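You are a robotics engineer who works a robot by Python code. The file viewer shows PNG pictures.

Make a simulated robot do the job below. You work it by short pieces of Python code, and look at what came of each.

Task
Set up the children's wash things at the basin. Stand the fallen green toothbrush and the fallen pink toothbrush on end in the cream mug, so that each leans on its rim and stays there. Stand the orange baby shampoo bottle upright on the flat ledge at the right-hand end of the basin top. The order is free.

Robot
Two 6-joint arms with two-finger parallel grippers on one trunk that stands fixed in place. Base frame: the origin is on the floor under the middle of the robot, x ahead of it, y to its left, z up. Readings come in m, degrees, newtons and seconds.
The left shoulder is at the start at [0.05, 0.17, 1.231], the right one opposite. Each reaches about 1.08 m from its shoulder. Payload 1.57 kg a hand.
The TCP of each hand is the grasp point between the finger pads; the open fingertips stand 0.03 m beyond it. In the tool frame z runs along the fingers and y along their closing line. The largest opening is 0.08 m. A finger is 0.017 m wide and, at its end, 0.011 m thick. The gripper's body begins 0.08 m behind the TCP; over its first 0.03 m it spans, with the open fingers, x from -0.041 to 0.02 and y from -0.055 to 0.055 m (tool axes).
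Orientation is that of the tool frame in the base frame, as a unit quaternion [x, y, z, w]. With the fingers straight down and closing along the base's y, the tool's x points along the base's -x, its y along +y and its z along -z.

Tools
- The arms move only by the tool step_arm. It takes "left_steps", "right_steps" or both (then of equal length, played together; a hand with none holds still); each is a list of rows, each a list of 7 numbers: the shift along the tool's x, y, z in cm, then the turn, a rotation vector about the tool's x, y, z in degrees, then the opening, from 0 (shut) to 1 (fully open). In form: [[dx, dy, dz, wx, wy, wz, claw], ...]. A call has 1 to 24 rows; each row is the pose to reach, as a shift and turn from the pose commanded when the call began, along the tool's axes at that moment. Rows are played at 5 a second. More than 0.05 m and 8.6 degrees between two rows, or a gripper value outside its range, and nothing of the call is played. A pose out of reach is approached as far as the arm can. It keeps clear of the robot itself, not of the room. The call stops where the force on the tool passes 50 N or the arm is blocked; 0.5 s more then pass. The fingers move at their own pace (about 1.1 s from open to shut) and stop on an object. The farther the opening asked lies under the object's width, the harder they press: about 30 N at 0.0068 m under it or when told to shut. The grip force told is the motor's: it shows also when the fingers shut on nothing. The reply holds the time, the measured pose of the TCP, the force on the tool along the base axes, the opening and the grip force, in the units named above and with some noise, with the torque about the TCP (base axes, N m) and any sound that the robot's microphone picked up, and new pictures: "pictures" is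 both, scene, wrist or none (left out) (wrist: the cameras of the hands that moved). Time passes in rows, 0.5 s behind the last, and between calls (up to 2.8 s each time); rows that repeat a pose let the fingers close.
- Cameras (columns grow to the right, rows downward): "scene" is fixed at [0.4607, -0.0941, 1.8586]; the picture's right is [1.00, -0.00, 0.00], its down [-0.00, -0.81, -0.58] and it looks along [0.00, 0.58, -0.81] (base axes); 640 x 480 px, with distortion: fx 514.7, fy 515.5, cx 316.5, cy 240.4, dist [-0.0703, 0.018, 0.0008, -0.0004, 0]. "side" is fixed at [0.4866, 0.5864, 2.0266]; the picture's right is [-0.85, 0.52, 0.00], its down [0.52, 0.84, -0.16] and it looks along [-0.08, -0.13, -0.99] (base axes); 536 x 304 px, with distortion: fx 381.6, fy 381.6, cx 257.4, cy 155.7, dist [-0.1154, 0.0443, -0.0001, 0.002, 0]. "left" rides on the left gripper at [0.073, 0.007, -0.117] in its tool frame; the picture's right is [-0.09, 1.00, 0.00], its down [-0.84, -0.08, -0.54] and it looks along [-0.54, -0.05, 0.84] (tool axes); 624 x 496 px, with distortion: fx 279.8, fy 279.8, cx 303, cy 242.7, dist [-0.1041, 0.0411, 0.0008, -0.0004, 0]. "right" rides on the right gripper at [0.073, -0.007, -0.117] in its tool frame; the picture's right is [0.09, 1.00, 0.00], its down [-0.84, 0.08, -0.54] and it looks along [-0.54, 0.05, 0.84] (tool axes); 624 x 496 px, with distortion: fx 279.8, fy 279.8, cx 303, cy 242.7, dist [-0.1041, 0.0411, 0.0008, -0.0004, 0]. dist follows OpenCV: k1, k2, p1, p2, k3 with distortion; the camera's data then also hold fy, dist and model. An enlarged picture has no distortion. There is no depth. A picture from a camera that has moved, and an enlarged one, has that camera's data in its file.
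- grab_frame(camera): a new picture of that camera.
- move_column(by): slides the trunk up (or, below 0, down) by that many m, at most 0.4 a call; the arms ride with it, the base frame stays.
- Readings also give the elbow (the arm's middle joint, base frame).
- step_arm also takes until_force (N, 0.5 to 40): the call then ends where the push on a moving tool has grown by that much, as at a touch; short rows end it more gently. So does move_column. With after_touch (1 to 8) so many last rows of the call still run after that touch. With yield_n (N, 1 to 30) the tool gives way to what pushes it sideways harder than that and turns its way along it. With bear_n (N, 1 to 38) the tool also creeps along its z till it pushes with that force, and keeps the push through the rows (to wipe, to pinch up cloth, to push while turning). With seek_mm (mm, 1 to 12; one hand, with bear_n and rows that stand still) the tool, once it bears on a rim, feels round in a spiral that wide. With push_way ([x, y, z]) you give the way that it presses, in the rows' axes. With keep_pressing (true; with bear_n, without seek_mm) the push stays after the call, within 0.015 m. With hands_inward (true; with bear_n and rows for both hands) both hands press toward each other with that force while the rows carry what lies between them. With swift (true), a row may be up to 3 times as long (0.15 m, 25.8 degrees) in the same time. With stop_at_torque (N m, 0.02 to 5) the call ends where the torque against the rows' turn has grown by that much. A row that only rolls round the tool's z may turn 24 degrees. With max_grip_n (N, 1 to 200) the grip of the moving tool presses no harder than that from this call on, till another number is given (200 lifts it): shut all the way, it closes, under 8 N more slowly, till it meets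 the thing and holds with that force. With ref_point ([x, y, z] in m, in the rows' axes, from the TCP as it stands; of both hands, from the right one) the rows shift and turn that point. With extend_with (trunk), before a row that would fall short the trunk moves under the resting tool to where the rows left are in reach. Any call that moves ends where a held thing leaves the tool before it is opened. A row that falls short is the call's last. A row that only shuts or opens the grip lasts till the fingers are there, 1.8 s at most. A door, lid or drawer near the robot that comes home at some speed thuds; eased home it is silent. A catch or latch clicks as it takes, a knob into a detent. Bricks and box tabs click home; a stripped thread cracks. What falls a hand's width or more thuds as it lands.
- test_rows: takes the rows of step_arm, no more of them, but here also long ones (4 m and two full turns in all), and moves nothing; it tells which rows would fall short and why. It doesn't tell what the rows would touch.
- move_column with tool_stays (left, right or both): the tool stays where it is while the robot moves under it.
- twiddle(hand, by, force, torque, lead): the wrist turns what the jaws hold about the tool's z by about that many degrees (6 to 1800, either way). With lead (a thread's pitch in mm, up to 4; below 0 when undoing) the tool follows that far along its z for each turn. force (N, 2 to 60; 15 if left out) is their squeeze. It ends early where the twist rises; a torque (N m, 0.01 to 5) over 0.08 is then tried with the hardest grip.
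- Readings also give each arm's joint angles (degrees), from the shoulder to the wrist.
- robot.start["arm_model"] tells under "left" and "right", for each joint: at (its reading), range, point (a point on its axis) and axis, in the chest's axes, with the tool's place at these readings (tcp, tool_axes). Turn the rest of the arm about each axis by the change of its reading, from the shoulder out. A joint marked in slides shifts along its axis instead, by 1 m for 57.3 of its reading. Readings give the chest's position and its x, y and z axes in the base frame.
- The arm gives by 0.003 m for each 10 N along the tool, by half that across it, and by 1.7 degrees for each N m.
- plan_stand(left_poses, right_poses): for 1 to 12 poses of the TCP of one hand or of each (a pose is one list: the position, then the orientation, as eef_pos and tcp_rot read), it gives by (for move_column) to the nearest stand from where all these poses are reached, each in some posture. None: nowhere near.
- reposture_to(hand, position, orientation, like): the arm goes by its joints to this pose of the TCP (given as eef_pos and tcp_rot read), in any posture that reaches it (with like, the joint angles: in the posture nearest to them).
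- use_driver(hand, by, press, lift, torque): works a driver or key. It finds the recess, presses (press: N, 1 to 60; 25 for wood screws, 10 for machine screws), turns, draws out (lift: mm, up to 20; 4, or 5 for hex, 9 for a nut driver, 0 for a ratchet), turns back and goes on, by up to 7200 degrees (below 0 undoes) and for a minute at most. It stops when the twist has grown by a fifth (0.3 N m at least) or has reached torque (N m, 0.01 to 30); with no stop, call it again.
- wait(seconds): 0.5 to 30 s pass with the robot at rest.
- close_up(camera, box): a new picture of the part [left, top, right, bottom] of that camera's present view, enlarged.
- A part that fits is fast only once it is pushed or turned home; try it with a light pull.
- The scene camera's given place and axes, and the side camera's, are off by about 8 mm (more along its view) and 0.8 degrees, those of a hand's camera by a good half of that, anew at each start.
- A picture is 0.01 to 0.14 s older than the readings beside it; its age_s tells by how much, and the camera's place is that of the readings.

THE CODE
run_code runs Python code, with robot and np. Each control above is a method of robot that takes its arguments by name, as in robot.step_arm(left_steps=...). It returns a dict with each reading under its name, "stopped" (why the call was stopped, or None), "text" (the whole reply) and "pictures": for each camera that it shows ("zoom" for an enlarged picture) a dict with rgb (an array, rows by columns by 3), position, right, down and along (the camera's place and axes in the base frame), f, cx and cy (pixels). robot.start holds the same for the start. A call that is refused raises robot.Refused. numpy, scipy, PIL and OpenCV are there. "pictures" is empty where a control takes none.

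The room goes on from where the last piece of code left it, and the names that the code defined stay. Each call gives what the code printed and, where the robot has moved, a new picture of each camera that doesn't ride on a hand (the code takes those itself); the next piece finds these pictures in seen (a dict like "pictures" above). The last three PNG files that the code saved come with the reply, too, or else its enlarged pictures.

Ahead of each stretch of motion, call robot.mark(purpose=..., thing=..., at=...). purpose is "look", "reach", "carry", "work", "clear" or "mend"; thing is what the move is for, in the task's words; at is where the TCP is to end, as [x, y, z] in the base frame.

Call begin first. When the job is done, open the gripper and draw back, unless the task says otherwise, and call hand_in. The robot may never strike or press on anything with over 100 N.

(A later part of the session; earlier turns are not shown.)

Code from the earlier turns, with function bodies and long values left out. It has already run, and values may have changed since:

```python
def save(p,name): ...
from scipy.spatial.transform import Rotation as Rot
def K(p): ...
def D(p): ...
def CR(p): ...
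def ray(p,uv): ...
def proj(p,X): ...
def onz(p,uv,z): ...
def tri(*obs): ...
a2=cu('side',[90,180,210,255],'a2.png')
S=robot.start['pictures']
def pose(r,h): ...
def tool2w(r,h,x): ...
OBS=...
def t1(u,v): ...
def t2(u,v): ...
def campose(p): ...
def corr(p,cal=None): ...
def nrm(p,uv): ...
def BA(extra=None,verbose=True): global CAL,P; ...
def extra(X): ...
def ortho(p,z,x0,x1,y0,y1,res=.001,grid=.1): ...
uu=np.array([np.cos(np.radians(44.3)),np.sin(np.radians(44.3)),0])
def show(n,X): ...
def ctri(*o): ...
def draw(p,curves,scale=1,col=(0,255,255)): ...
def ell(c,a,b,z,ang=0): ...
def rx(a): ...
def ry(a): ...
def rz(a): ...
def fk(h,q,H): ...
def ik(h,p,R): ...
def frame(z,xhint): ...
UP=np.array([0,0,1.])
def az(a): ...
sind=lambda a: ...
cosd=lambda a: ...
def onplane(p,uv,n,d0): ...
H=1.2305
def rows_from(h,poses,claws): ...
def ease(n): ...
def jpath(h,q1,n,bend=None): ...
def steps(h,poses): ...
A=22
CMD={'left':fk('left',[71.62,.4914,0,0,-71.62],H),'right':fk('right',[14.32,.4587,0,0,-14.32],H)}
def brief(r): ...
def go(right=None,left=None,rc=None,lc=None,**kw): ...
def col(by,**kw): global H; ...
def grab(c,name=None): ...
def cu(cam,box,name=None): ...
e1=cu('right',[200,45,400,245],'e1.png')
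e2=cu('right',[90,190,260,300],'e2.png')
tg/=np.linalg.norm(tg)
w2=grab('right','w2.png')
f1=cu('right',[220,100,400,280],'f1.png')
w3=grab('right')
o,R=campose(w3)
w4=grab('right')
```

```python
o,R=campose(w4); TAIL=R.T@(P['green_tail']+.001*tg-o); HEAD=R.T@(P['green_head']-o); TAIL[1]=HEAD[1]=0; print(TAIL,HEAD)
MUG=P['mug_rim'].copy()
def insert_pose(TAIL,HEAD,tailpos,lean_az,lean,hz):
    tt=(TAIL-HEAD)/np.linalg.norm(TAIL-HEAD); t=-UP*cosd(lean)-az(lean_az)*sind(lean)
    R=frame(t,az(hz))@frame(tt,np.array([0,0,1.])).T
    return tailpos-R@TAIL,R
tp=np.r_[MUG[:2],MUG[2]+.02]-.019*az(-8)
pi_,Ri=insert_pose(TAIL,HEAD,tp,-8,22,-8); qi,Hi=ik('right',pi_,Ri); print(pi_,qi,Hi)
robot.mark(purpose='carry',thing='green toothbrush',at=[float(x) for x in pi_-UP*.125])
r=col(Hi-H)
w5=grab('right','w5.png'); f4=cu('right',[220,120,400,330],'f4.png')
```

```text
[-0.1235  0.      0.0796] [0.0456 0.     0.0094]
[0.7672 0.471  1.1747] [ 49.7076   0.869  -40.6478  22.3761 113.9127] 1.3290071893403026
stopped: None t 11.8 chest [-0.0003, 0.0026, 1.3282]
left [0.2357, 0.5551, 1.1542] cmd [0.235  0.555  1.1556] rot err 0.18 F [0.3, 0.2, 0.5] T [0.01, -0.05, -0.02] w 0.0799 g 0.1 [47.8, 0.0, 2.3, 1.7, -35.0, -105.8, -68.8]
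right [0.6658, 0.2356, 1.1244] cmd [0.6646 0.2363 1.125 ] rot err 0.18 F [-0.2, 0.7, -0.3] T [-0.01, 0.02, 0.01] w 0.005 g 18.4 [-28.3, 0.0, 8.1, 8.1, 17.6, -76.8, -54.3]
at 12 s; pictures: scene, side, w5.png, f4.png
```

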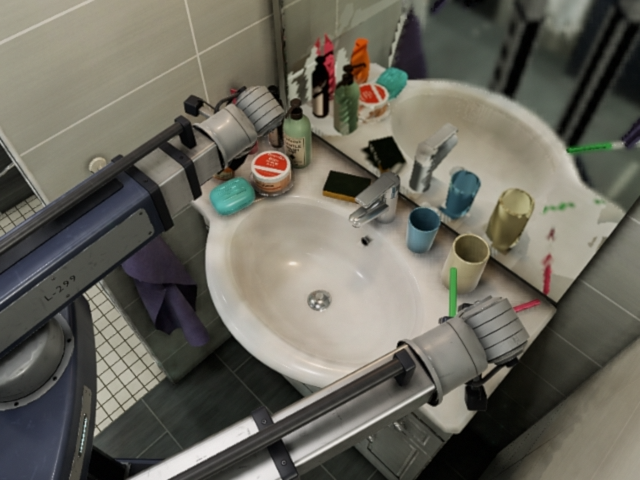

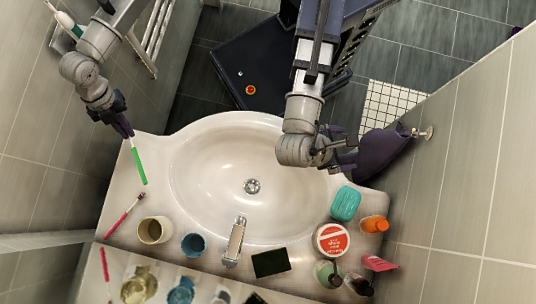

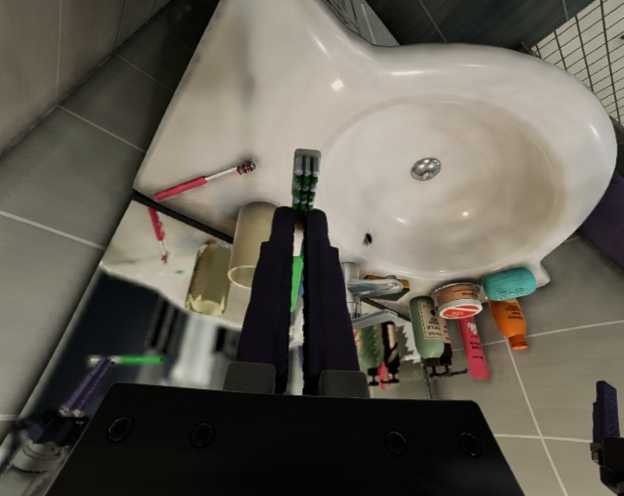

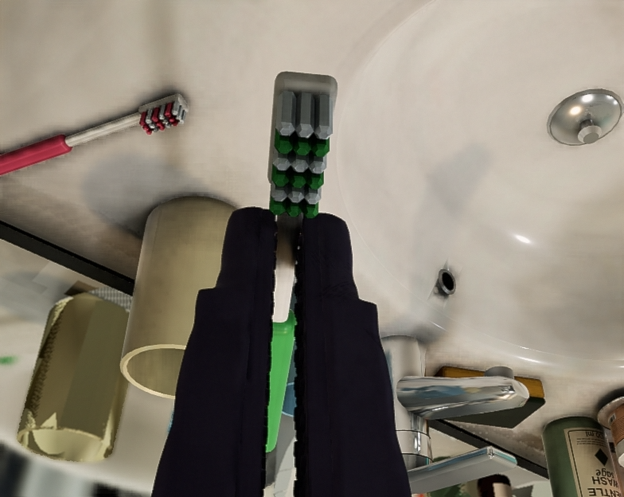

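```python
o,R=campose(w5); tw=o+R@TAIL; hw=o+R@HEAD
def around(cam,X,w,h=None):
    u,v=proj(corr(S[cam]),X)[0]; h=h or w; return cu(cam,[u-w,v-h,u+w,v+h])
g1=around('scene',tw,55,42); g2=around('side',(tw+hw)/2,70,45)
save(draw(g1,[[tw],[hw],ell(MUG,.033,.033,MUG[2])]),'t1.png'); save(draw(g2,[[tw],[hw]]),'t2.png'); save(draw(f4,[[tw],[hw],ell(MUG,.033,.033,MUG[2]),ell(MUG,.037,.037,.897)]),'t3.png')
pr=jpath('right',qi,14); print(steps('right',pr))
for p,R in pr: print(p+R@TAIL,'%.3f %.3f %.3f'%((p+R@TAIL)@uu,(p+R@HEAD)@uu,(p+R@[.1,0,-.1])@uu))
```

```text
(np.float64(0.025065723555597365), np.float64(9.784476641012311))
[0.6876 0.3851 1.0906] 0.761 0.620 0.549
[0.6869 0.3931 1.0816] 0.766 0.634 0.566
[0.6865 0.4018 1.0712] 0.772 0.651 0.588
[0.6865 0.4107 1.0599] 0.778 0.672 0.614
[0.6873 0.4193 1.0486] 0.785 0.695 0.642
[0.6893 0.4273 1.0379] 0.792 0.720 0.673
[0.6928 0.4345 1.0288] 0.799 0.747 0.706
[0.6977 0.441  1.022 ] 0.807 0.775 0.738
[0.7039 0.4472 1.0179] 0.816 0.802 0.769
[0.7111 0.4531 1.0167] 0.825 0.828 0.799
[0.7187 0.4591 1.0181] 0.835 0.851 0.825
[0.7261 0.465  1.0216] 0.844 0.872 0.847
[0.7325 0.4705 1.0262] 0.853 0.889 0.864
[0.7376 0.4752 1.0308] 0.860 0.902 0.877
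at 12 s; pictures: t1.png, t2.png, t3.png
```

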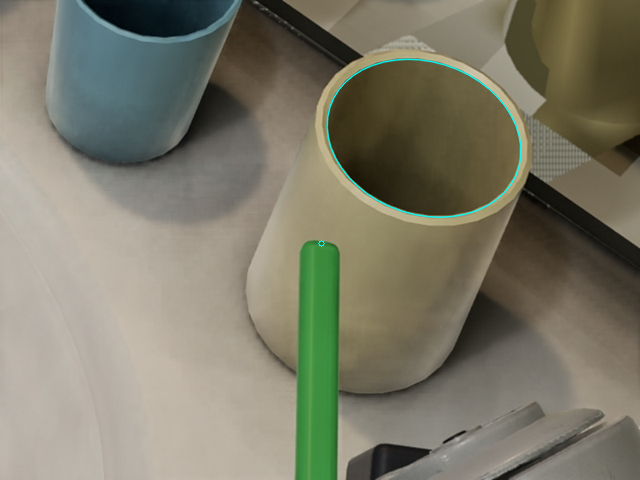

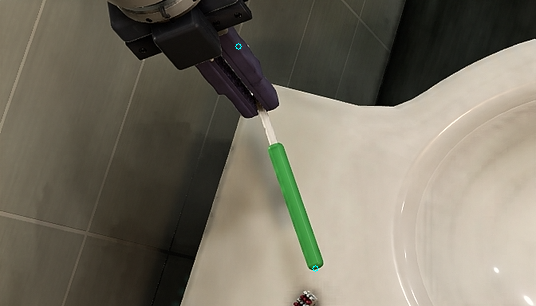

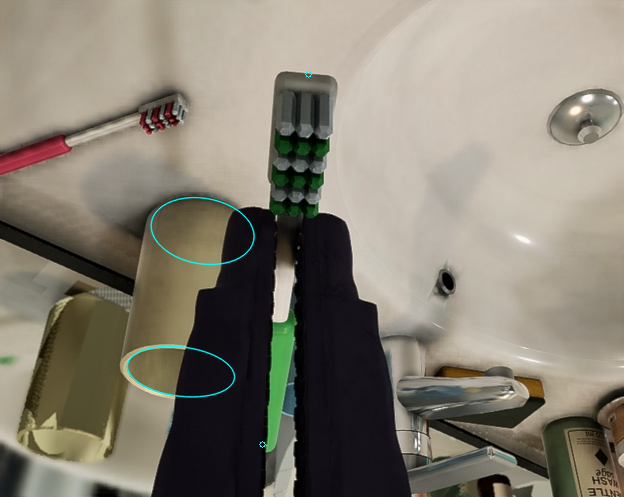

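```python
import itertools
def arch(q1,n,zmin):
    best=None
    for b in itertools.product(range(-16,17,4),repeat=3):
        c=np.linalg.norm(b)
        if best and c>=best[0]: continue
        ps=jpath('right',q1,n,[0,0,*b])
        ok=all(((p+R@TAIL)[2]>=zmin) and (p+R@TAIL)@uu<.925 and (p+R@HEAD)@uu<.93 for p,R in ps)
        if ok: best=(c,b,ps)
    return best
c,b,pr=arch(qi,17,1.029); print(b,steps('right',pr))
for p,R in pr: print(p+R@TAIL,'%.3f %.3f %.3f'%((p+R@TAIL)@uu,(p+R@HEAD)@uu,(p+R@[.1,0,-.1])@uu))
assert max((p+R@[.1,0,-.1])@uu for p,R in pr)<.9
r=go(pr)
def check_insert():
    w=grab('right'); o,R=campose(w); tw=o+R@TAIL; hw=o+R@HEAD; print('tail',tw,tw-MUG,'head',hw)
    g1=around('scene',MUG+UP*.02,80,60); g2=around('side',MUG+UP*.02,56,32)
    cvs=[[tw],[hw],ell(MUG,.033,.033,MUG[2])]
    save(draw(g1,cvs),'t1.png'); save(draw(g2,cvs),'t2.png'); save(draw(w,cvs),'t3.png'); return w,g1,g2
w6,g1,g2=check_insert()
```

```text
(-8, 8, -4) (np.float64(0.021401888605790776), np.float64(8.38261201395018))
[0.6957 0.3818 1.0913] 0.765 0.620 0.547
[0.7046 0.3859 1.0844] 0.774 0.634 0.562
[0.714  0.3912 1.0771] 0.784 0.651 0.580
[0.7233 0.3977 1.07  ] 0.795 0.670 0.600
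[0.7318 0.4051 1.0631] 0.807 0.691 0.623
[0.7392 0.4133 1.0567] 0.818 0.714 0.648
[0.7452 0.422  1.0508] 0.828 0.737 0.674
[0.7497 0.4307 1.0454] 0.837 0.761 0.701
[0.7527 0.4391 1.0406] 0.845 0.784 0.728
[0.7541 0.4468 1.0365] 0.852 0.806 0.754
[0.7542 0.4536 1.0333] 0.857 0.826 0.779
[0.7531 0.4595 1.031 ] 0.860 0.845 0.802
[0.7509 0.4643 1.0296] 0.862 0.861 0.822
[0.7479 0.4682 1.0291] 0.862 0.875 0.840
[0.7445 0.4713 1.0293] 0.862 0.886 0.856
[0.7409 0.4736 1.0299] 0.861 0.895 0.868
[0.7376 0.4752 1.0308] 0.860 0.902 0.877
stopped: None t 15.6 chest [0.0015, 0.0006, 1.3274]
left [0.2353, 0.5547, 1.1527] cmd [0.235  0.555  1.1556] rot err 0.25 F [-0.2, -0.4, -0.5] T [-0.01, 0.0, -0.02] w 0.0799 g 0.0 [47.7, 0.0, 2.3, 1.7, -35.1, -105.9, -68.8]
right [0.7678, 0.4709, 1.1729] cmd [0.7672 0.471  1.1747] rot err 0.38 F [-0.8, -1.0, 0.2] T [-0.01, -0.03, 0.01] w 0.005 g 18.0 [-49.6, 0.0, 13.4, 13.4, -40.6, -67.6, -114.2]
right joints allow a turn about the tool's z of [280.0, -50.0]
tail [0.7366 0.4737 1.0279] [-0.0198  0.0012  0.0172] head [0.8052 0.4652 1.1975]
at 16 s; pictures: scene, side, t1.png, t2.png, t3.png
```

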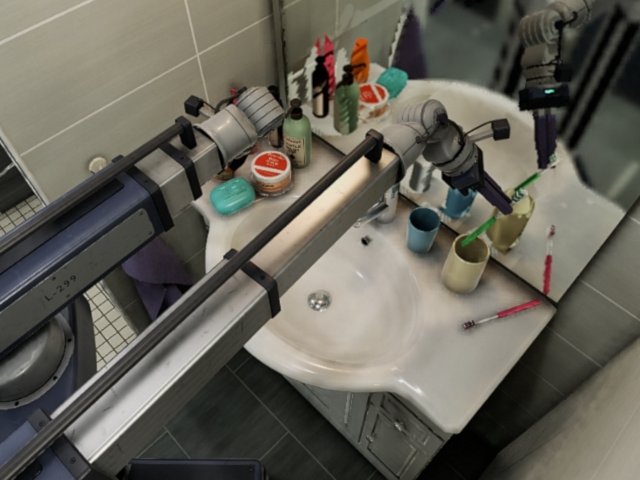

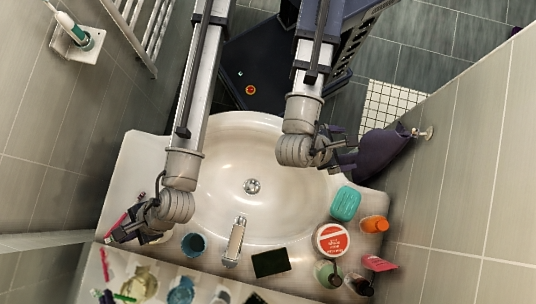

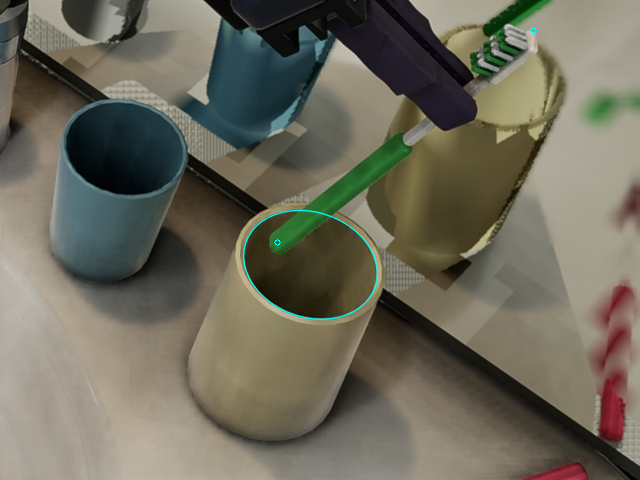

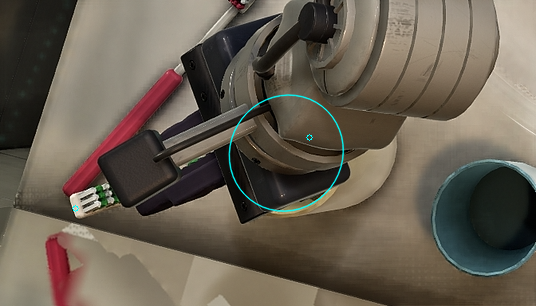

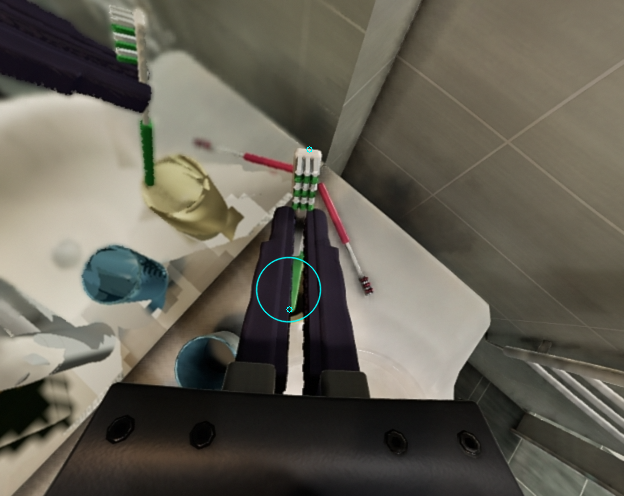

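```python
for z in(.9,.905,.91,.915): print(z,[round(float(np.linalg.norm((onz(corr(a2),uv,z)-MUG)[:2])),4) for uv in[(263,198),(272,170),(274,228)]])
r=col(-.105)
w7,g1,g2=check_insert()
```

```text
0.9 [0.0376, 0.037, 0.0368]
0.905 [0.0361, 0.0359, 0.0355]
0.91 [0.0347, 0.0347, 0.0343]
0.915 [0.0332, 0.0336, 0.033]
stopped: None t 17.4 chest [-0.001, 0.0007, 1.2231]
left [0.2352, 0.5557, 1.0495] cmd [0.235  0.555  1.0506] rot err 0.18 F [0.3, 0.3, -0.5] T [0.03, 0.01, 0.02] w 0.0799 g 0.1 [47.7, 0.0, 2.2, 1.7, -35.0, -105.9, -68.7]
right [0.7674, 0.4709, 1.0668] cmd [0.7672 0.471  1.0697] rot err 0.27 F [-0.9, 0.9, 0.9] T [0.01, -0.01, 0.0] w 0.005 g 18.4 [-49.6, 0.0, 13.4, 13.4, -40.5, -67.6, -114.2]
tail [0.7386 0.4731 0.9243] [-0.0178  0.0005 -0.0865] head [0.8073 0.4641 1.0939]
at 17 s; pictures: scene, side, t1.png, t2.png, t3.png
```

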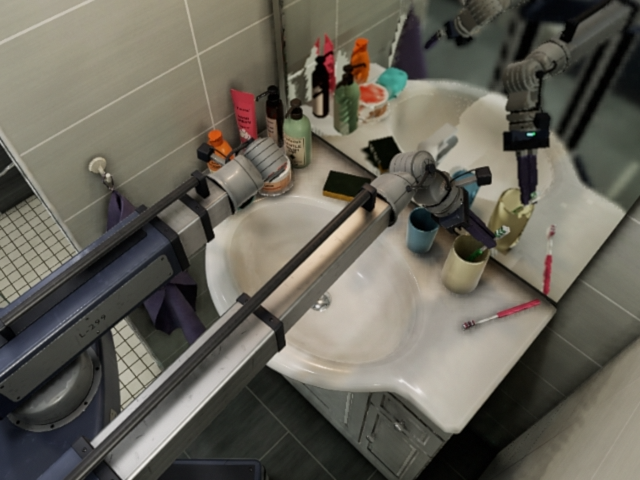

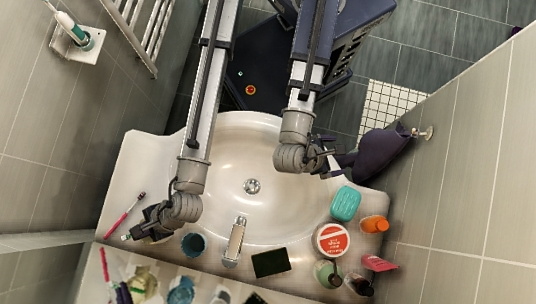

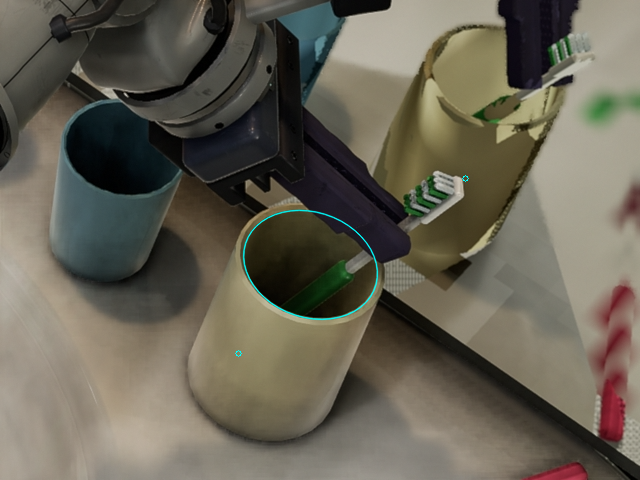

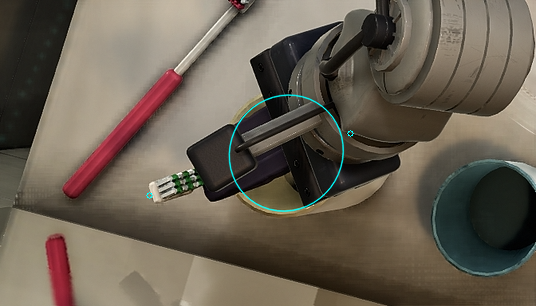

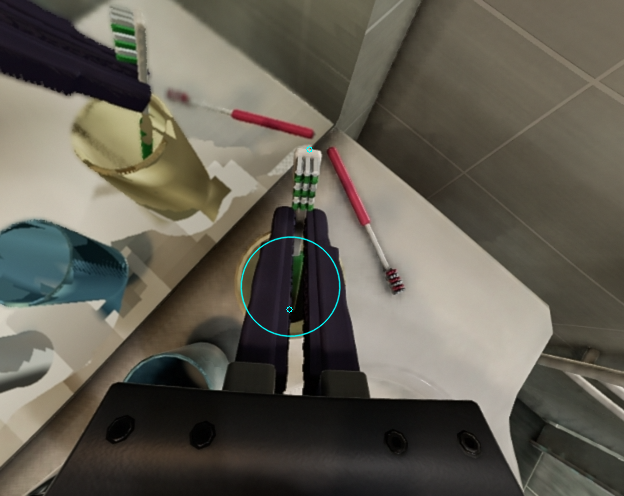

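```python
r=col(-.018,until_force=1.5)
w8,g1,g2=check_insert()
```

```text
stopped: the force on the tool changed by as much as was asked; the commanded pose is now the measured one t 19.1 chest [-0.0005, 0.0021, 1.2098]
left [0.2368, 0.5556, 1.0363] cmd [0.235  0.555  1.0371] rot err 0.18 F [-0.6, 0.5, 0.8] T [-0.04, 0.01, -0.01] w 0.0799 g 0.1 [47.6, 0.0, 2.3, 1.7, -35.0, -105.9, -68.7]
right [0.7691, 0.472, 1.0544] cmd [0.7672 0.471  1.0561] rot err 0.22 F [-0.4, -0.3, -0.3] T [0.01, 0.0, 0.01] w 0.005 g 18.6 [-49.6, 0.0, 13.4, 13.4, -40.5, -67.6, -114.2]
tail [0.7393 0.4738 0.9112] [-0.0172  0.0013 -0.0995] head [0.808  0.4647 1.0807]
at 19 s; pictures: scene, side, t1.png, t2.png, t3.png
```

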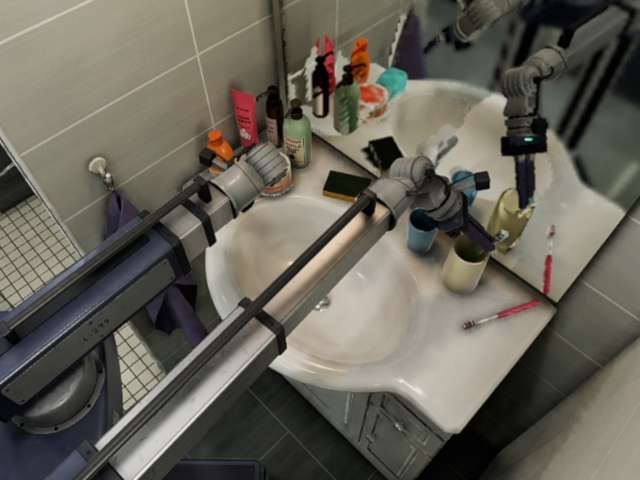

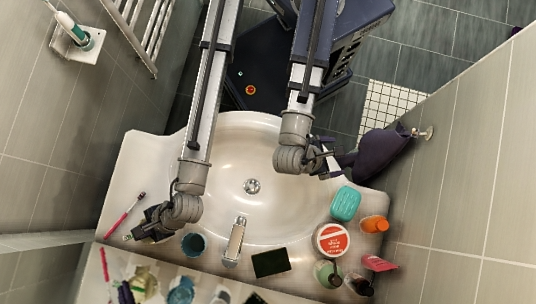

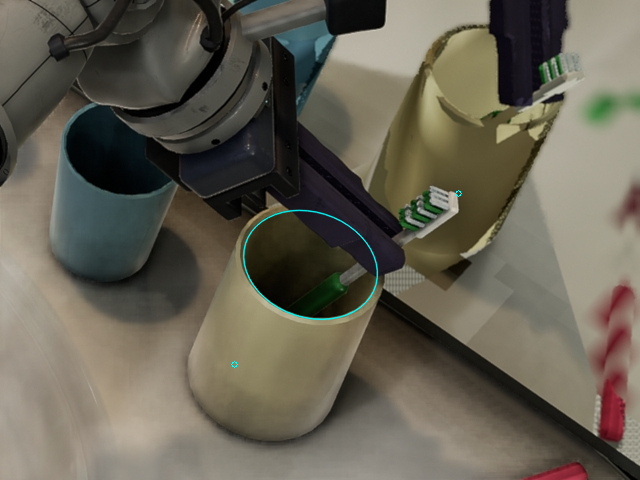

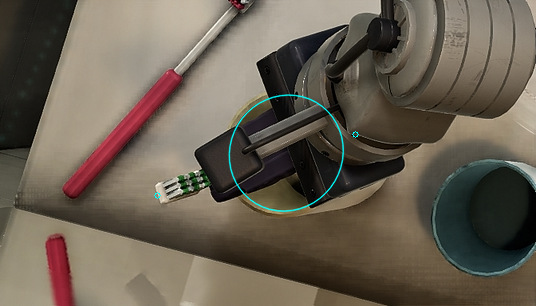

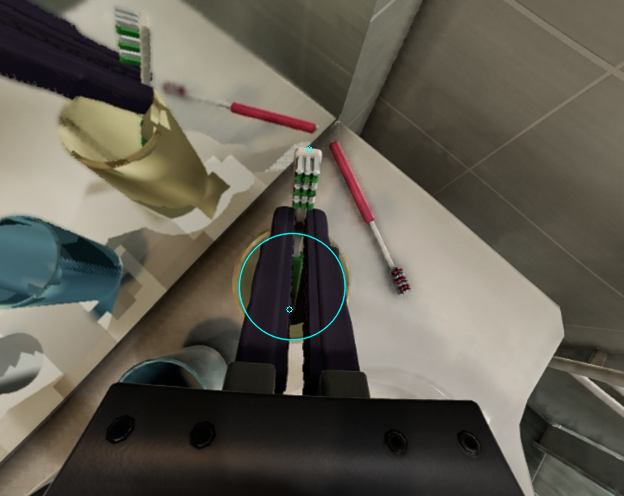

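```python
robot.mark(purpose='clear',thing='green toothbrush',at=[float(x) for x in CMD['right'][0]])
r=go([CMD['right']],rc=[.42])
w9,g1,g2=check_insert()
```

```text
stopped: None t 20.0 chest [-0.0006, 0.002, 1.2098]
left [0.2367, 0.5554, 1.0364] cmd [0.235  0.555  1.0371] rot err 0.18 F [-0.3, -0.2, -0.7] T [-0.01, 0.03, 0.01] w 0.0799 g 0.0 [47.6, 0.0, 2.3, 1.7, -35.0, -105.9, -68.7]
right [0.7693, 0.472, 1.0542] cmd [0.7672 0.471  1.0561] rot err 0.33 F [0.7, -0.2, -0.2] T [-0.02, -0.01, 0.0] w 0.034 g 0.0 [-49.5, 0.0, 13.5, 13.5, -40.4, -67.7, -114.3]
left_mean force [-0.13, -0.08, 0.23]
right_mean force [0.21, 0.03, -0.24]
right joints allow a turn about the tool's z of [280.0, -50.0]
tail [0.7371 0.4742 0.9101] [-0.0193  0.0017 -0.1007] head [0.8062 0.4651 1.0795]
at 20 s; pictures: scene, side, t1.png, t2.png, t3.png
```

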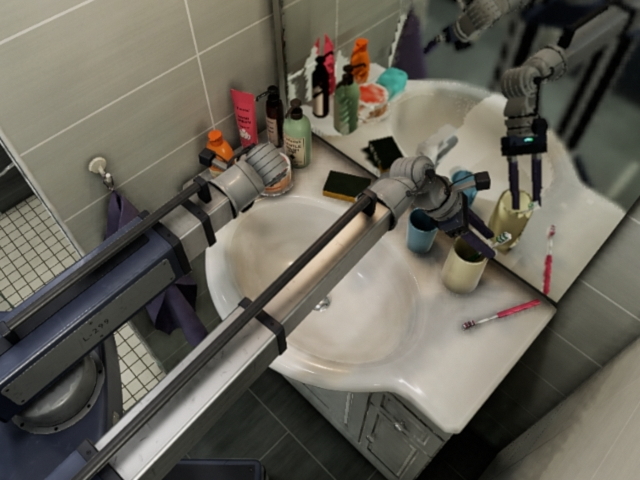

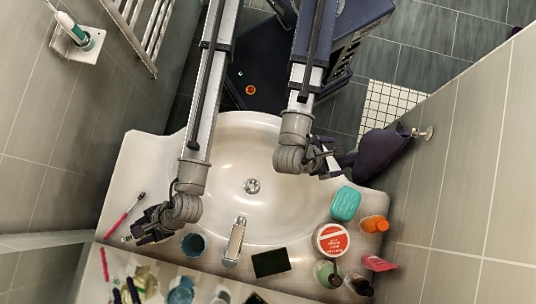

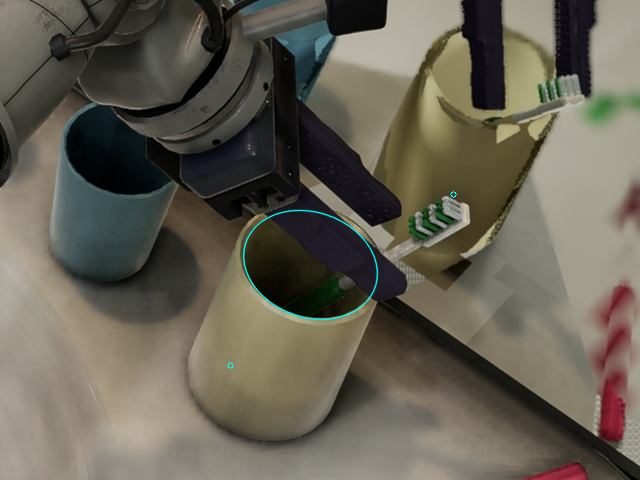

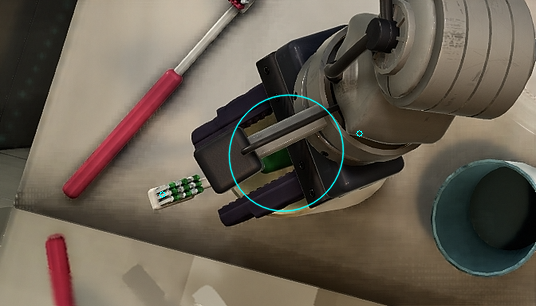

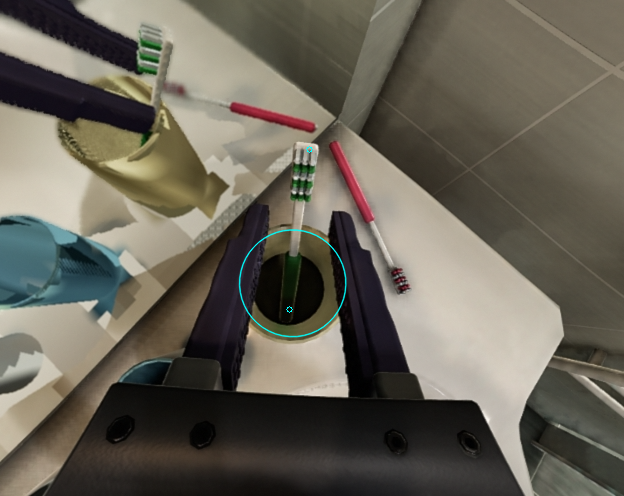

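```python
h1=cu('right',[230,120,440,345],'h1.png')
print(proj(corr(h1),[P['pink_tail'],P['pink_neck'],MUG]))
GH,e=ctri((g1,(467,207)),(g2,(150,199)),(w9,(306,144))); print('green head',GH,e)
def hand_pts(w):
    pts=[]
    for s in(-1,1):
        for z,th in[(.03,.011),(.015,.012),(0,.02),(-.02,.021),(-.04,.023),(-.06,.025)]:
            for x in(-.0085,.0085):
                pts+=[[x,s*w/2,z],[x,s*(w/2+th),z]]
    for x in(-.041,-.02,0,.02):
        for y in np.linspace(-.055,.055,7):
            for z in(-.07,-.09,-.11): pts.append([x,y,z])
    for x in(.055,.095):
        for y in(-.025,0,.025):
            for z in(-.1,-.14): pts.append([x,y,z])
    return np.array(pts)
def dseg(X,a,b):
    t=np.clip((X-a)@(b-a)/((b-a)@(b-a)),0,1); return np.linalg.norm(X-a-np.outer(t,b-a),axis=1)
def dcyl(X,c,r,ztop): return np.hypot(np.maximum(np.linalg.norm(X[:,:2]-c[:2],axis=1)-r,0),np.maximum(X[:,2]-ztop,0))
GT=np.r_[MUG[:2],.909]-.026*az(-7)
def bez(h,ctrl,n):
    out=[]
    for s in ease(n):
        c=[np.array(x,float) for x in ctrl]
        while len(c)>1: c=[a+(b-a)*s for a,b in zip(c,c[1:])]
        out.append(fk(h,c[0],H))
    return out
tk=P['pink_tail']-P['pink_neck']; tk[2]=0; tk/=np.linalg.norm(tk)
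Rk=frame(-UP*cosd(A)+tk*sind(A),-tk); gk=P['pink_neck']-.033*tk; qk,Hk=ik('right',gk-.027*Rk[:,2],Rk); print(qk,Hk)
q0,_=ik('right',*CMD['right']); p0,Rc=CMD['right']
qa,_=ik('right',p0-.05*az(-8),Rc); qa[4]-=25
qb,_=ik('right',p0-.02*az(-8)+.12*az(-98),Rc); qb[4]=25
pr=bez('right',[q0,qa,qb,qk],22); print(steps('right',pr))
for p,R in pr:
    X=p+hand_pts(.034)@R.T; print(p+.03*R[:,2],'brush %.3f mug %.3f'%(dseg(X,GT,GH).min(),dcyl(X,MUG,.038,MUG[2]).min()))
```

```text
[[305.4222  57.1524]
 [383.7151 226.5348]
 [218.0501 353.5488]]
green head [0.8155 0.4641 1.07  ] [0.0003, 0.001, 0.001]
[ 38.1231   0.829   -7.8917  20.6017 -21.5013] 1.1306925411573812
(np.float64(0.010598631063994276), np.float64(10.215773464023709))
[0.7847 0.4685 1.0351] brush 0.019 mug 0.018
[0.7805 0.4682 1.0351] brush 0.020 mug 0.017
[0.7762 0.467  1.035 ] brush 0.020 mug 0.015
[0.772  0.4646 1.0348] brush 0.020 mug 0.014
[0.7682 0.4608 1.0345] brush 0.021 mug 0.012
[0.7648 0.4556 1.034 ] brush 0.022 mug 0.010
[0.7622 0.449  1.0331] brush 0.021 mug 0.009
[0.7603 0.4411 1.0318] brush 0.024 mug 0.009
[0.7593 0.4322 1.0299] brush 0.026 mug 0.010
[0.759  0.4226 1.0275] brush 0.032 mug 0.015
[0.7595 0.4127 1.0244] brush 0.041 mug 0.021
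[0.7607 0.403  1.0207] brush 0.052 mug 0.027
[0.7625 0.3938 1.0163] brush 0.065 mug 0.033
[0.7649 0.3856 1.0115] brush 0.077 mug 0.037
[0.7677 0.3786 1.0064] brush 0.078 mug 0.039
[0.7708 0.3732 1.0011] brush 0.078 mug 0.039
[0.7742 0.3694 0.996 ] brush 0.077 mug 0.037
[0.7777 0.3673 0.9912] brush 0.077 mug 0.035
[0.7813 0.3667 0.987 ] brush 0.073 mug 0.034
[0.7849 0.3673 0.9834] brush 0.070 mug 0.033
[0.7882 0.3689 0.9807] brush 0.066 mug 0.032
[0.7912 0.3708 0.9787] brush 0.060 mug 0.033
at 20 s; pictures: h1.png
```

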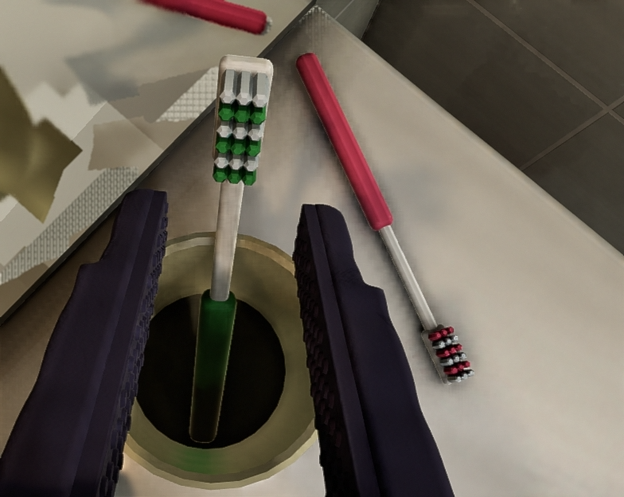

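```python
def trap(n):
    v=np.minimum(np.minimum(np.arange(n)+1,n-np.arange(n))/3.,1); return np.cumsum(v)/v.sum()
def bez(h,ctrl,n):
    def at(s):
        c=[np.array(x,float) for x in ctrl]
        while len(c)>1: c=[a+(b-a)*s for a,b in zip(c,c[1:])]
        return fk(h,c[0],H)
    ss=np.linspace(0,1,101); ps=[at(s) for s in ss]
    d=np.r_[0,np.cumsum([np.hypot(np.linalg.norm(a[0]-b[0])/.03,np.degrees(Rot.from_matrix(a[1].T@b[1]).magnitude())/8) for a,b in zip(ps,ps[1:])])]
    return [at(s) for s in np.interp(trap(n)*d[-1],d,ss)]
qa2=qa+[.3,-.012,-4,3,8]; qb2=qb+[.3,-.012,-4,3,0]
pr=bez('right',[q0,qa2,qb2,qk],22); print(steps('right',pr))
cl=np.array([[dseg(p+hand_pts(.034)@R.T,GT,GH).min(),dcyl(p+hand_pts(.034)@R.T,MUG,.038,MUG[2]).min()] for p,R in pr]); print(cl.T)
p,R=pr[-1]; print([ (round(dseg(p-UP*d+hand_pts(.034)@R.T,GT,GH).min(),3),round(dcyl(p-UP*d+hand_pts(.034)@R.T,MUG,.038,MUG[2]).min(),3)) for d in(.02,.04,.06,.08)])
assert cl[:,0].min()>.017 and cl[:,1].min()>.014
robot.mark(purpose='reach',thing='pink toothbrush',at=[float(x) for x in gk-.027*Rk[:,2]])
r=go(pr)
w10=grab('right','w.png'); e4=cu('right',[200,55,400,255],'e4.png')
print(proj(corr(e4),[P['pink_tail'],P['pink_neck']]))
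```

```text
(np.float64(0.010106907584034498), np.float64(8.249894104268243))
[[0.0196 0.0216 0.0238 0.0249 0.0268 0.0292 0.0328 0.039  0.0469 0.0558 0.0653 0.0749 0.0808 0.081  0.0808 0.0802 0.0793 0.0767 0.0726 0.0683 0.063
  0.0601]
 [0.0191 0.0196 0.0188 0.0178 0.0187 0.0191 0.0211 0.0243 0.0281 0.0321 0.0361 0.0399 0.0416 0.0428 0.0424 0.0405 0.0386 0.0366 0.0349 0.0334 0.0328
  0.0325]]
[(np.float64(0.055), np.float64(0.032)), (np.float64(0.05), np.float64(0.032)), (np.float64(0.047), np.float64(0.019)), (np.float64(0.046), np.float64(0.015))]
stopped: None t 24.8 chest [-0.0004, 0.0017, 1.2098]
left [0.2368, 0.5554, 1.0365] cmd [0.235  0.555  1.0371] rot err 0.18 F [-0.1, 0.5, 1.1] T [0.0, -0.01, 0.0] w 0.0799 g 0.0 [47.7, 0.0, 2.3, 1.7, -35.0, -105.9, -68.7]
right [0.7828, 0.3649, 1.0044] cmd [0.7805 0.3673 1.0065] rot err 0.38 F [-0.8, -0.4, 0.0] T [0.02, -0.04, -0.02] w 0.034 g 0.2 [-37.9, 0.0, 12.3, 12.3, -7.7, -69.6, 21.1]
right joints allow a turn about the tool's z of [150.0, -190.0]
[[299.3059 467.8128]
 [318.1164 301.0658]]
at 25 s; pictures: scene, side, w.png, e4.png
```

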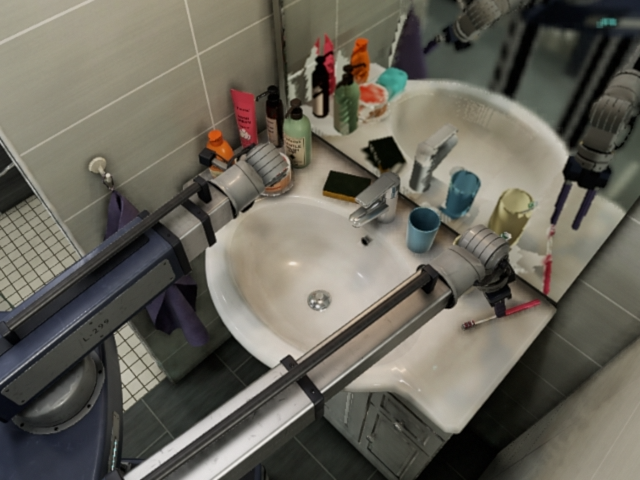

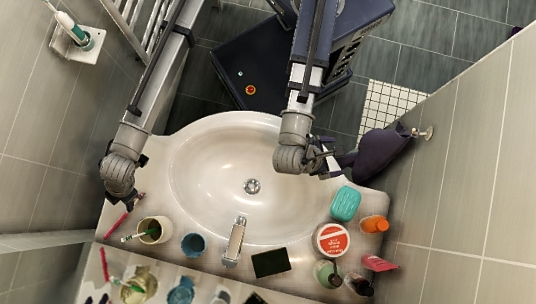

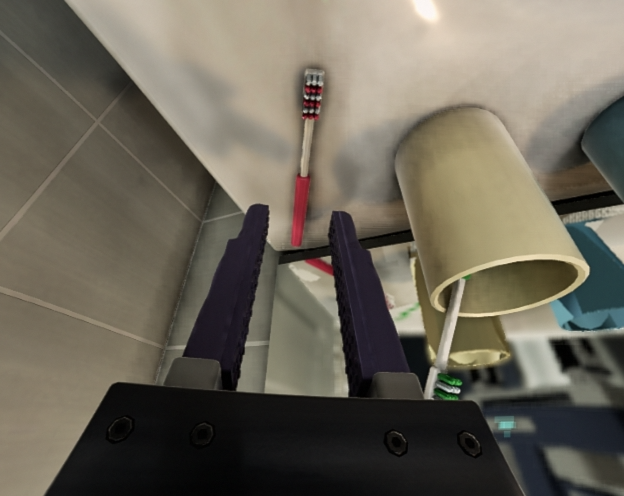

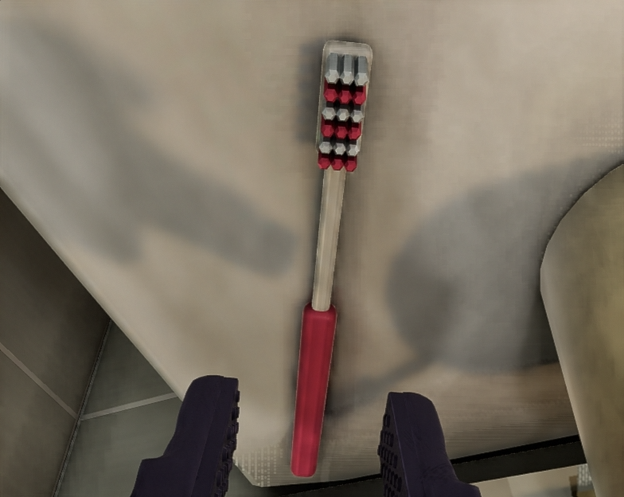

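```python
pn=onz(corr(e4),(320,306),.903); pt=onz(corr(e4),(303,473),.903); ph=onz(corr(e4),(348,45),.904); print(pn,pt,ph)
o,R=campose(w10); d=pn-.033*tk-(o+.027*R[:,2]); cz=(o+R@[.0085,0,.03])[2]; print('along %.4f lateral %.4f'%(d@tk,d@R[:,1]),'corner',cz)
assert abs(d@R[:,1])<.005 and abs(d@tk)<.007
r=col(.909-cz)
w11=grab('right','w.png'); f5=cu('right',[220,110,400,290],'f5.png'); o,R=campose(w11); print(o+R@[.0085,0,.03],proj(corr(f5),[pn,ph]))
```

```text
[0.8222 0.3817 0.903 ] [0.9184 0.4144 0.903 ] [0.744  0.3556 0.904 ]
along -0.0006 lateral 0.0025 corner 0.9745434169306151
stopped: None t 26.2 chest [0.0, 0.0012, 1.1448]
left [0.2361, 0.5559, 0.9702] cmd [0.235  0.555  0.9716] rot err 0.24 F [-0.8, 0.1, -0.1] T [0.03, -0.01, -0.03] w 0.0799 g 0.1 [47.6, 0.0, 2.3, 1.7, -35.2, -106.0, -68.7]
right [0.782, 0.3679, 0.9387] cmd [0.7805 0.3673 0.941 ] rot err 0.38 F [0.3, 0.1, -0.3] T [0.0, 0.0, 0.0] w 0.034 g 0.0 [-38.0, 0.0, 12.3, 12.3, -7.7, -69.5, 21.1]
[0.7856 0.3674 0.907 ] [[282.8457 366.7987]
 [320.3556  77.7751]]
at 26 s; pictures: scene, side, w.png, f5.png
```

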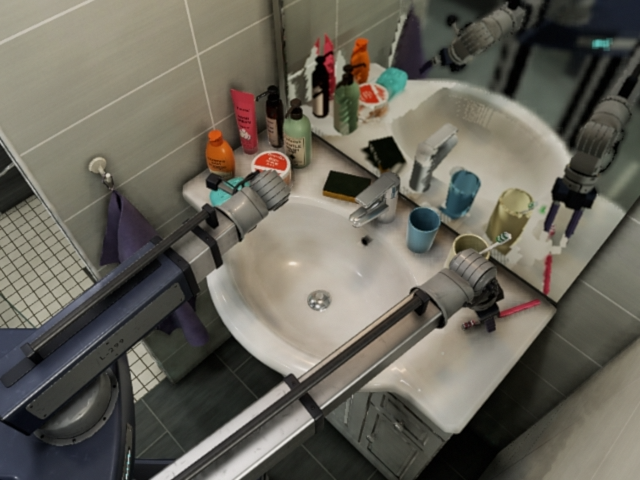

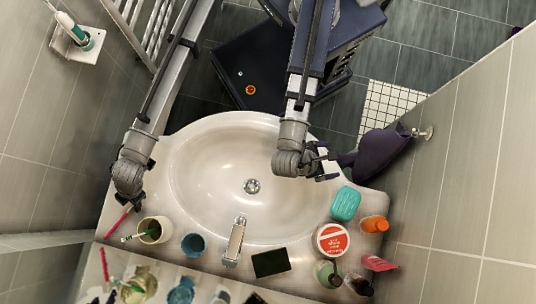

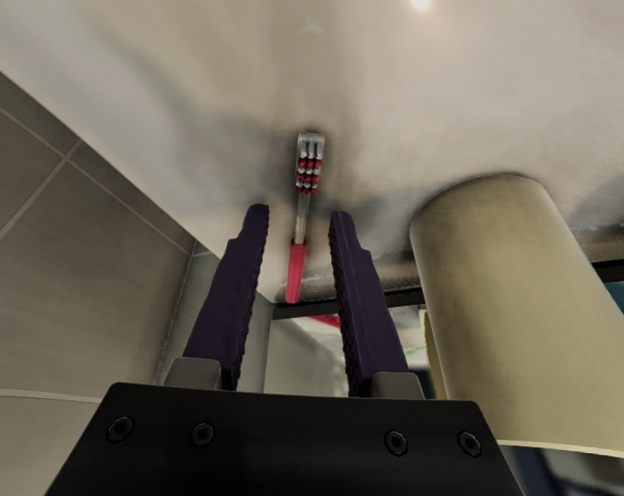

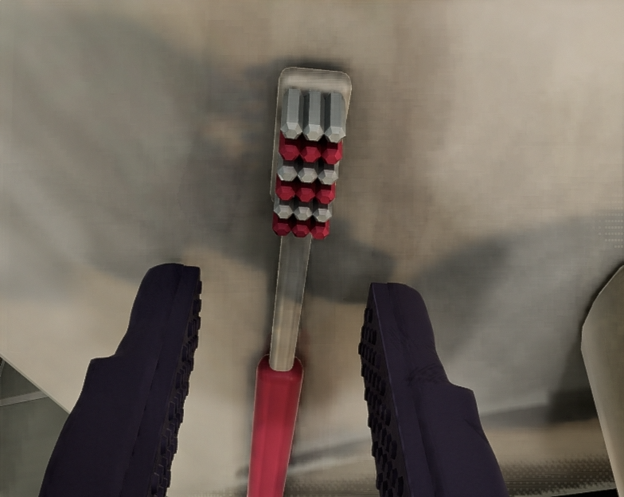

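```python
r=col(-.009,until_force=2.5)
w12=grab('right'); f6=cu('right',[220,120,400,330],'f6.png'); o,R=campose(w12); print(o+R@[.0085,0,.03])
assert (o+R@[.0085,0,.03])[2]<.902
p,R=CMD['right']
r=go([(p+.0012*R[:,1],R)]*5,rc=[0.]*5,max_grip_n=20) if False else go([CMD['right']],rc=[0.],max_grip_n=20)
w13=grab('right'); f7=cu('right',[220,120,400,330],'f7.png')
```

```text
stopped: the force on the tool changed by as much as was asked; the commanded pose is now the measured one t 27.6 chest [-0.0003, 0.0012, 1.1359]
left [0.2358, 0.5563, 0.9616] cmd [0.235  0.555  0.9632] rot err 0.24 F [0.6, 0.6, -0.3] T [-0.02, 0.02, -0.01] w 0.0799 g 0.1 [47.7, 0.0, 2.3, 1.7, -35.1, -105.9, -68.8]
right [0.7815, 0.3671, 0.9326] cmd [0.7805 0.3673 0.9326] rot err 0.24 F [0.8, 1.0, 6.5] T [0.12, -0.05, 0.0] w 0.0342 g 0.2 [-38.0, 0.0, 12.3, 12.3, -7.7, -69.4, 21.1]
[0.7844 0.3674 0.8997]
stopped: None t 29.7 chest [-0.0002, 0.0012, 1.1354]
left [0.2359, 0.5565, 0.9621] cmd [0.235  0.555  0.9632] rot err 0.24 F [-0.8, -1.0, -0.1] T [-0.01, 0.02, -0.03] w 0.0799 g 0.0 [47.7, 0.0, 2.3, 1.7, -35.1, -105.9, -68.8]
right [0.7819, 0.3669, 0.9316] cmd [0.7805 0.3673 0.9326] rot err 0.38 F [0.3, 0.4, 2.5] T [0.0, 0.0, -0.01] w 0.005 g 18.0 [-37.9, 0.0, 12.3, 12.3, -7.7, -69.6, 21.0]
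left_mean force [-0.01, 0.03, 0.06]
right_mean force [-0.4, 0.46, 3.32]
right joints allow a turn about the tool's z of [150.0, -190.0]
at 30 s; pictures: scene, side, f6.png, f7.png
```

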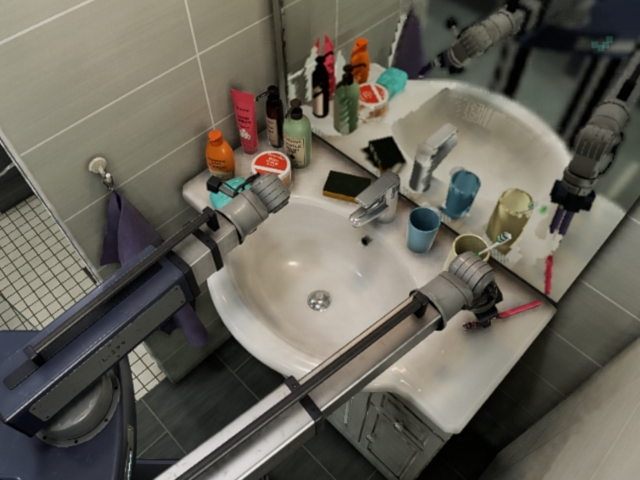

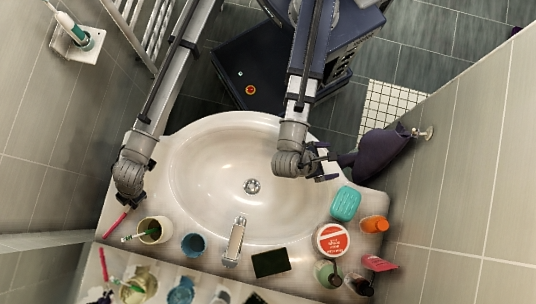

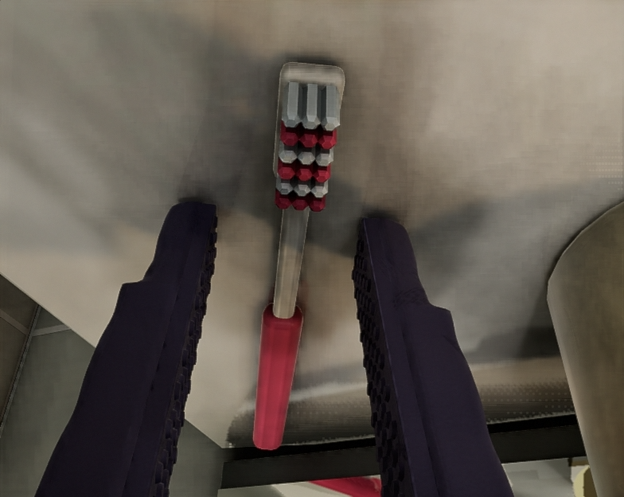

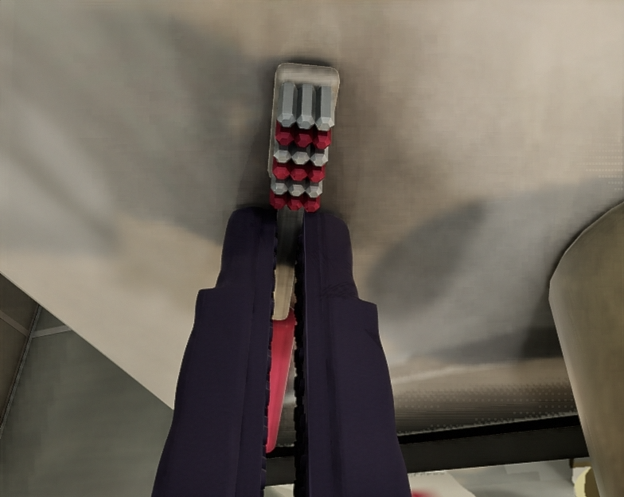

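```python
o,R=campose(w13); TAIL=R.T@(pt+.001*tk-o); HEAD=R.T@(ph+[0,0,.001]-o); TAIL[1]=HEAD[1]=0; print(TAIL,HEAD)
g2=around('side',MUG+UP*.02,56,32); save(draw(g2,[[GT],[GH],ell(MUG,.033,.033,MUG[2])]),'t2.png')
res=[]; ss=np.linspace(0,.11,45)
for la in range(70,175,10):
  best=None
  for lean in(20,22):
    for ta in range(-150,40,5):
      for tr in(.018,.020,.022):
        tp=np.r_[MUG[:2],.910]+tr*az(ta); d=UP*cosd(lean)+az(la)*sind(lean)
        rr_=np.linalg.norm((tp+d*(MUG[2]-.910)/d[2]-MUG)[:2])
        if not .023<rr_<.0275: continue
        X=tp+np.outer(ss,d); c=min(dseg(X+UP*h,GT,GH).min() for h in np.arange(0,.13,.01))
        if best is None or c>best[0]: best=(c,lean,ta,tr,rr_,tp)
  print(la,best, [ik('right',*insert_pose(TAIL,HEAD,best[5],la,best[1],hz)) for hz in(85,)])
```

```text
[-0.1245  0.      0.0797] [0.0467 0.     0.0092]
70 (np.float64(0.005100189816185409), 20, -150, 0.022, np.float64(0.02435300917648443), array([0.7374, 0.4616, 0.91  ])) [(array([  34.8305,    0.8557,   42.7997,   25.4868, -122.1151]), np.float64(1.2010419611891647))]
80 (np.float64(0.0066255390786181395), 20, -140, 0.022, np.float64(0.02435300917648438), array([0.7396, 0.4584, 0.91  ])) [(array([  35.5252,    0.8439,   40.5454,   27.6536, -120.9391]), np.float64(1.2037144472093346))]
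90 (np.float64(0.007969285685448165), 20, -130, 0.022, np.float64(0.024353009176484468), array([0.7423, 0.4557, 0.91  ])) [(array([  36.0997,    0.8304,   38.8963,   30.136 , -119.4363]), np.float64(1.2037144472093346))]
100 (np.float64(0.009315516488112092), 20, -125, 0.022, np.float64(0.026233346936898848), array([0.7438, 0.4545, 0.91  ])) [(array([  36.6359,    0.8153,   37.9506,   32.8659, -117.6401]), np.float64(1.2010419611891647))]
110 (np.float64(0.010615369131332205), 20, -115, 0.022, np.float64(0.026233346936898876), array([0.7471, 0.4526, 0.91  ])) [(array([  36.8364,    0.8002,   37.9886,   35.5171, -115.2141]), np.float64(1.1958662714115251))]
120 (np.float64(0.011778121825402782), 20, -105, 0.022, np.float64(0.026233346936898737), array([0.7507, 0.4513, 0.91  ])) [(array([  36.8051,    0.7858,   39.075 ,   37.9937, -112.1949]), np.float64(1.1884904300549486))]
130 (np.float64(0.01280084599043645), 20, -95, 0.022, np.float64(0.026233346936898806), array([0.7545, 0.4506, 0.91  ])) [(array([  36.5325,    0.7727,   41.2678,   40.1185, -108.5567]), np.float64(1.1792950631021926))]
140 (np.float64(0.01364765634257445), 20, -85, 0.022, np.float64(0.0262333469368989), array([0.7583, 0.4506, 0.91  ])) [(array([  36.0282,    0.7614,   44.5246,   41.7308, -104.3676]), np.float64(1.1686818797224774))]
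150 (np.float64(0.014317386341167596), 20, -75, 0.022, np.float64(0.026233346936898837), array([0.7621, 0.4513, 0.91  ])) [(array([ 35.3202,   0.7525,  48.6809,  42.7084, -99.8135]), np.float64(1.1570323048064148))]
160 (np.float64(0.014835740783276053), 20, -65, 0.022, np.float64(0.026233346936898765), array([0.7657, 0.4526, 0.91  ])) [(array([ 34.4525,   0.7462,  53.4622,  42.9927, -95.1874]), np.float64(1.1446870641926488))]
170 (np.float64(0.015322635529571553), 20, 35, 0.022, np.float64(0.026233346936898848), array([0.7744, 0.4852, 0.91  ])) [(array([ 35.1724,   0.7644,  57.6933,  44.0436, -92.0641]), np.float64(1.1319447309450028))]
at 30 s; pictures: t2.png
```

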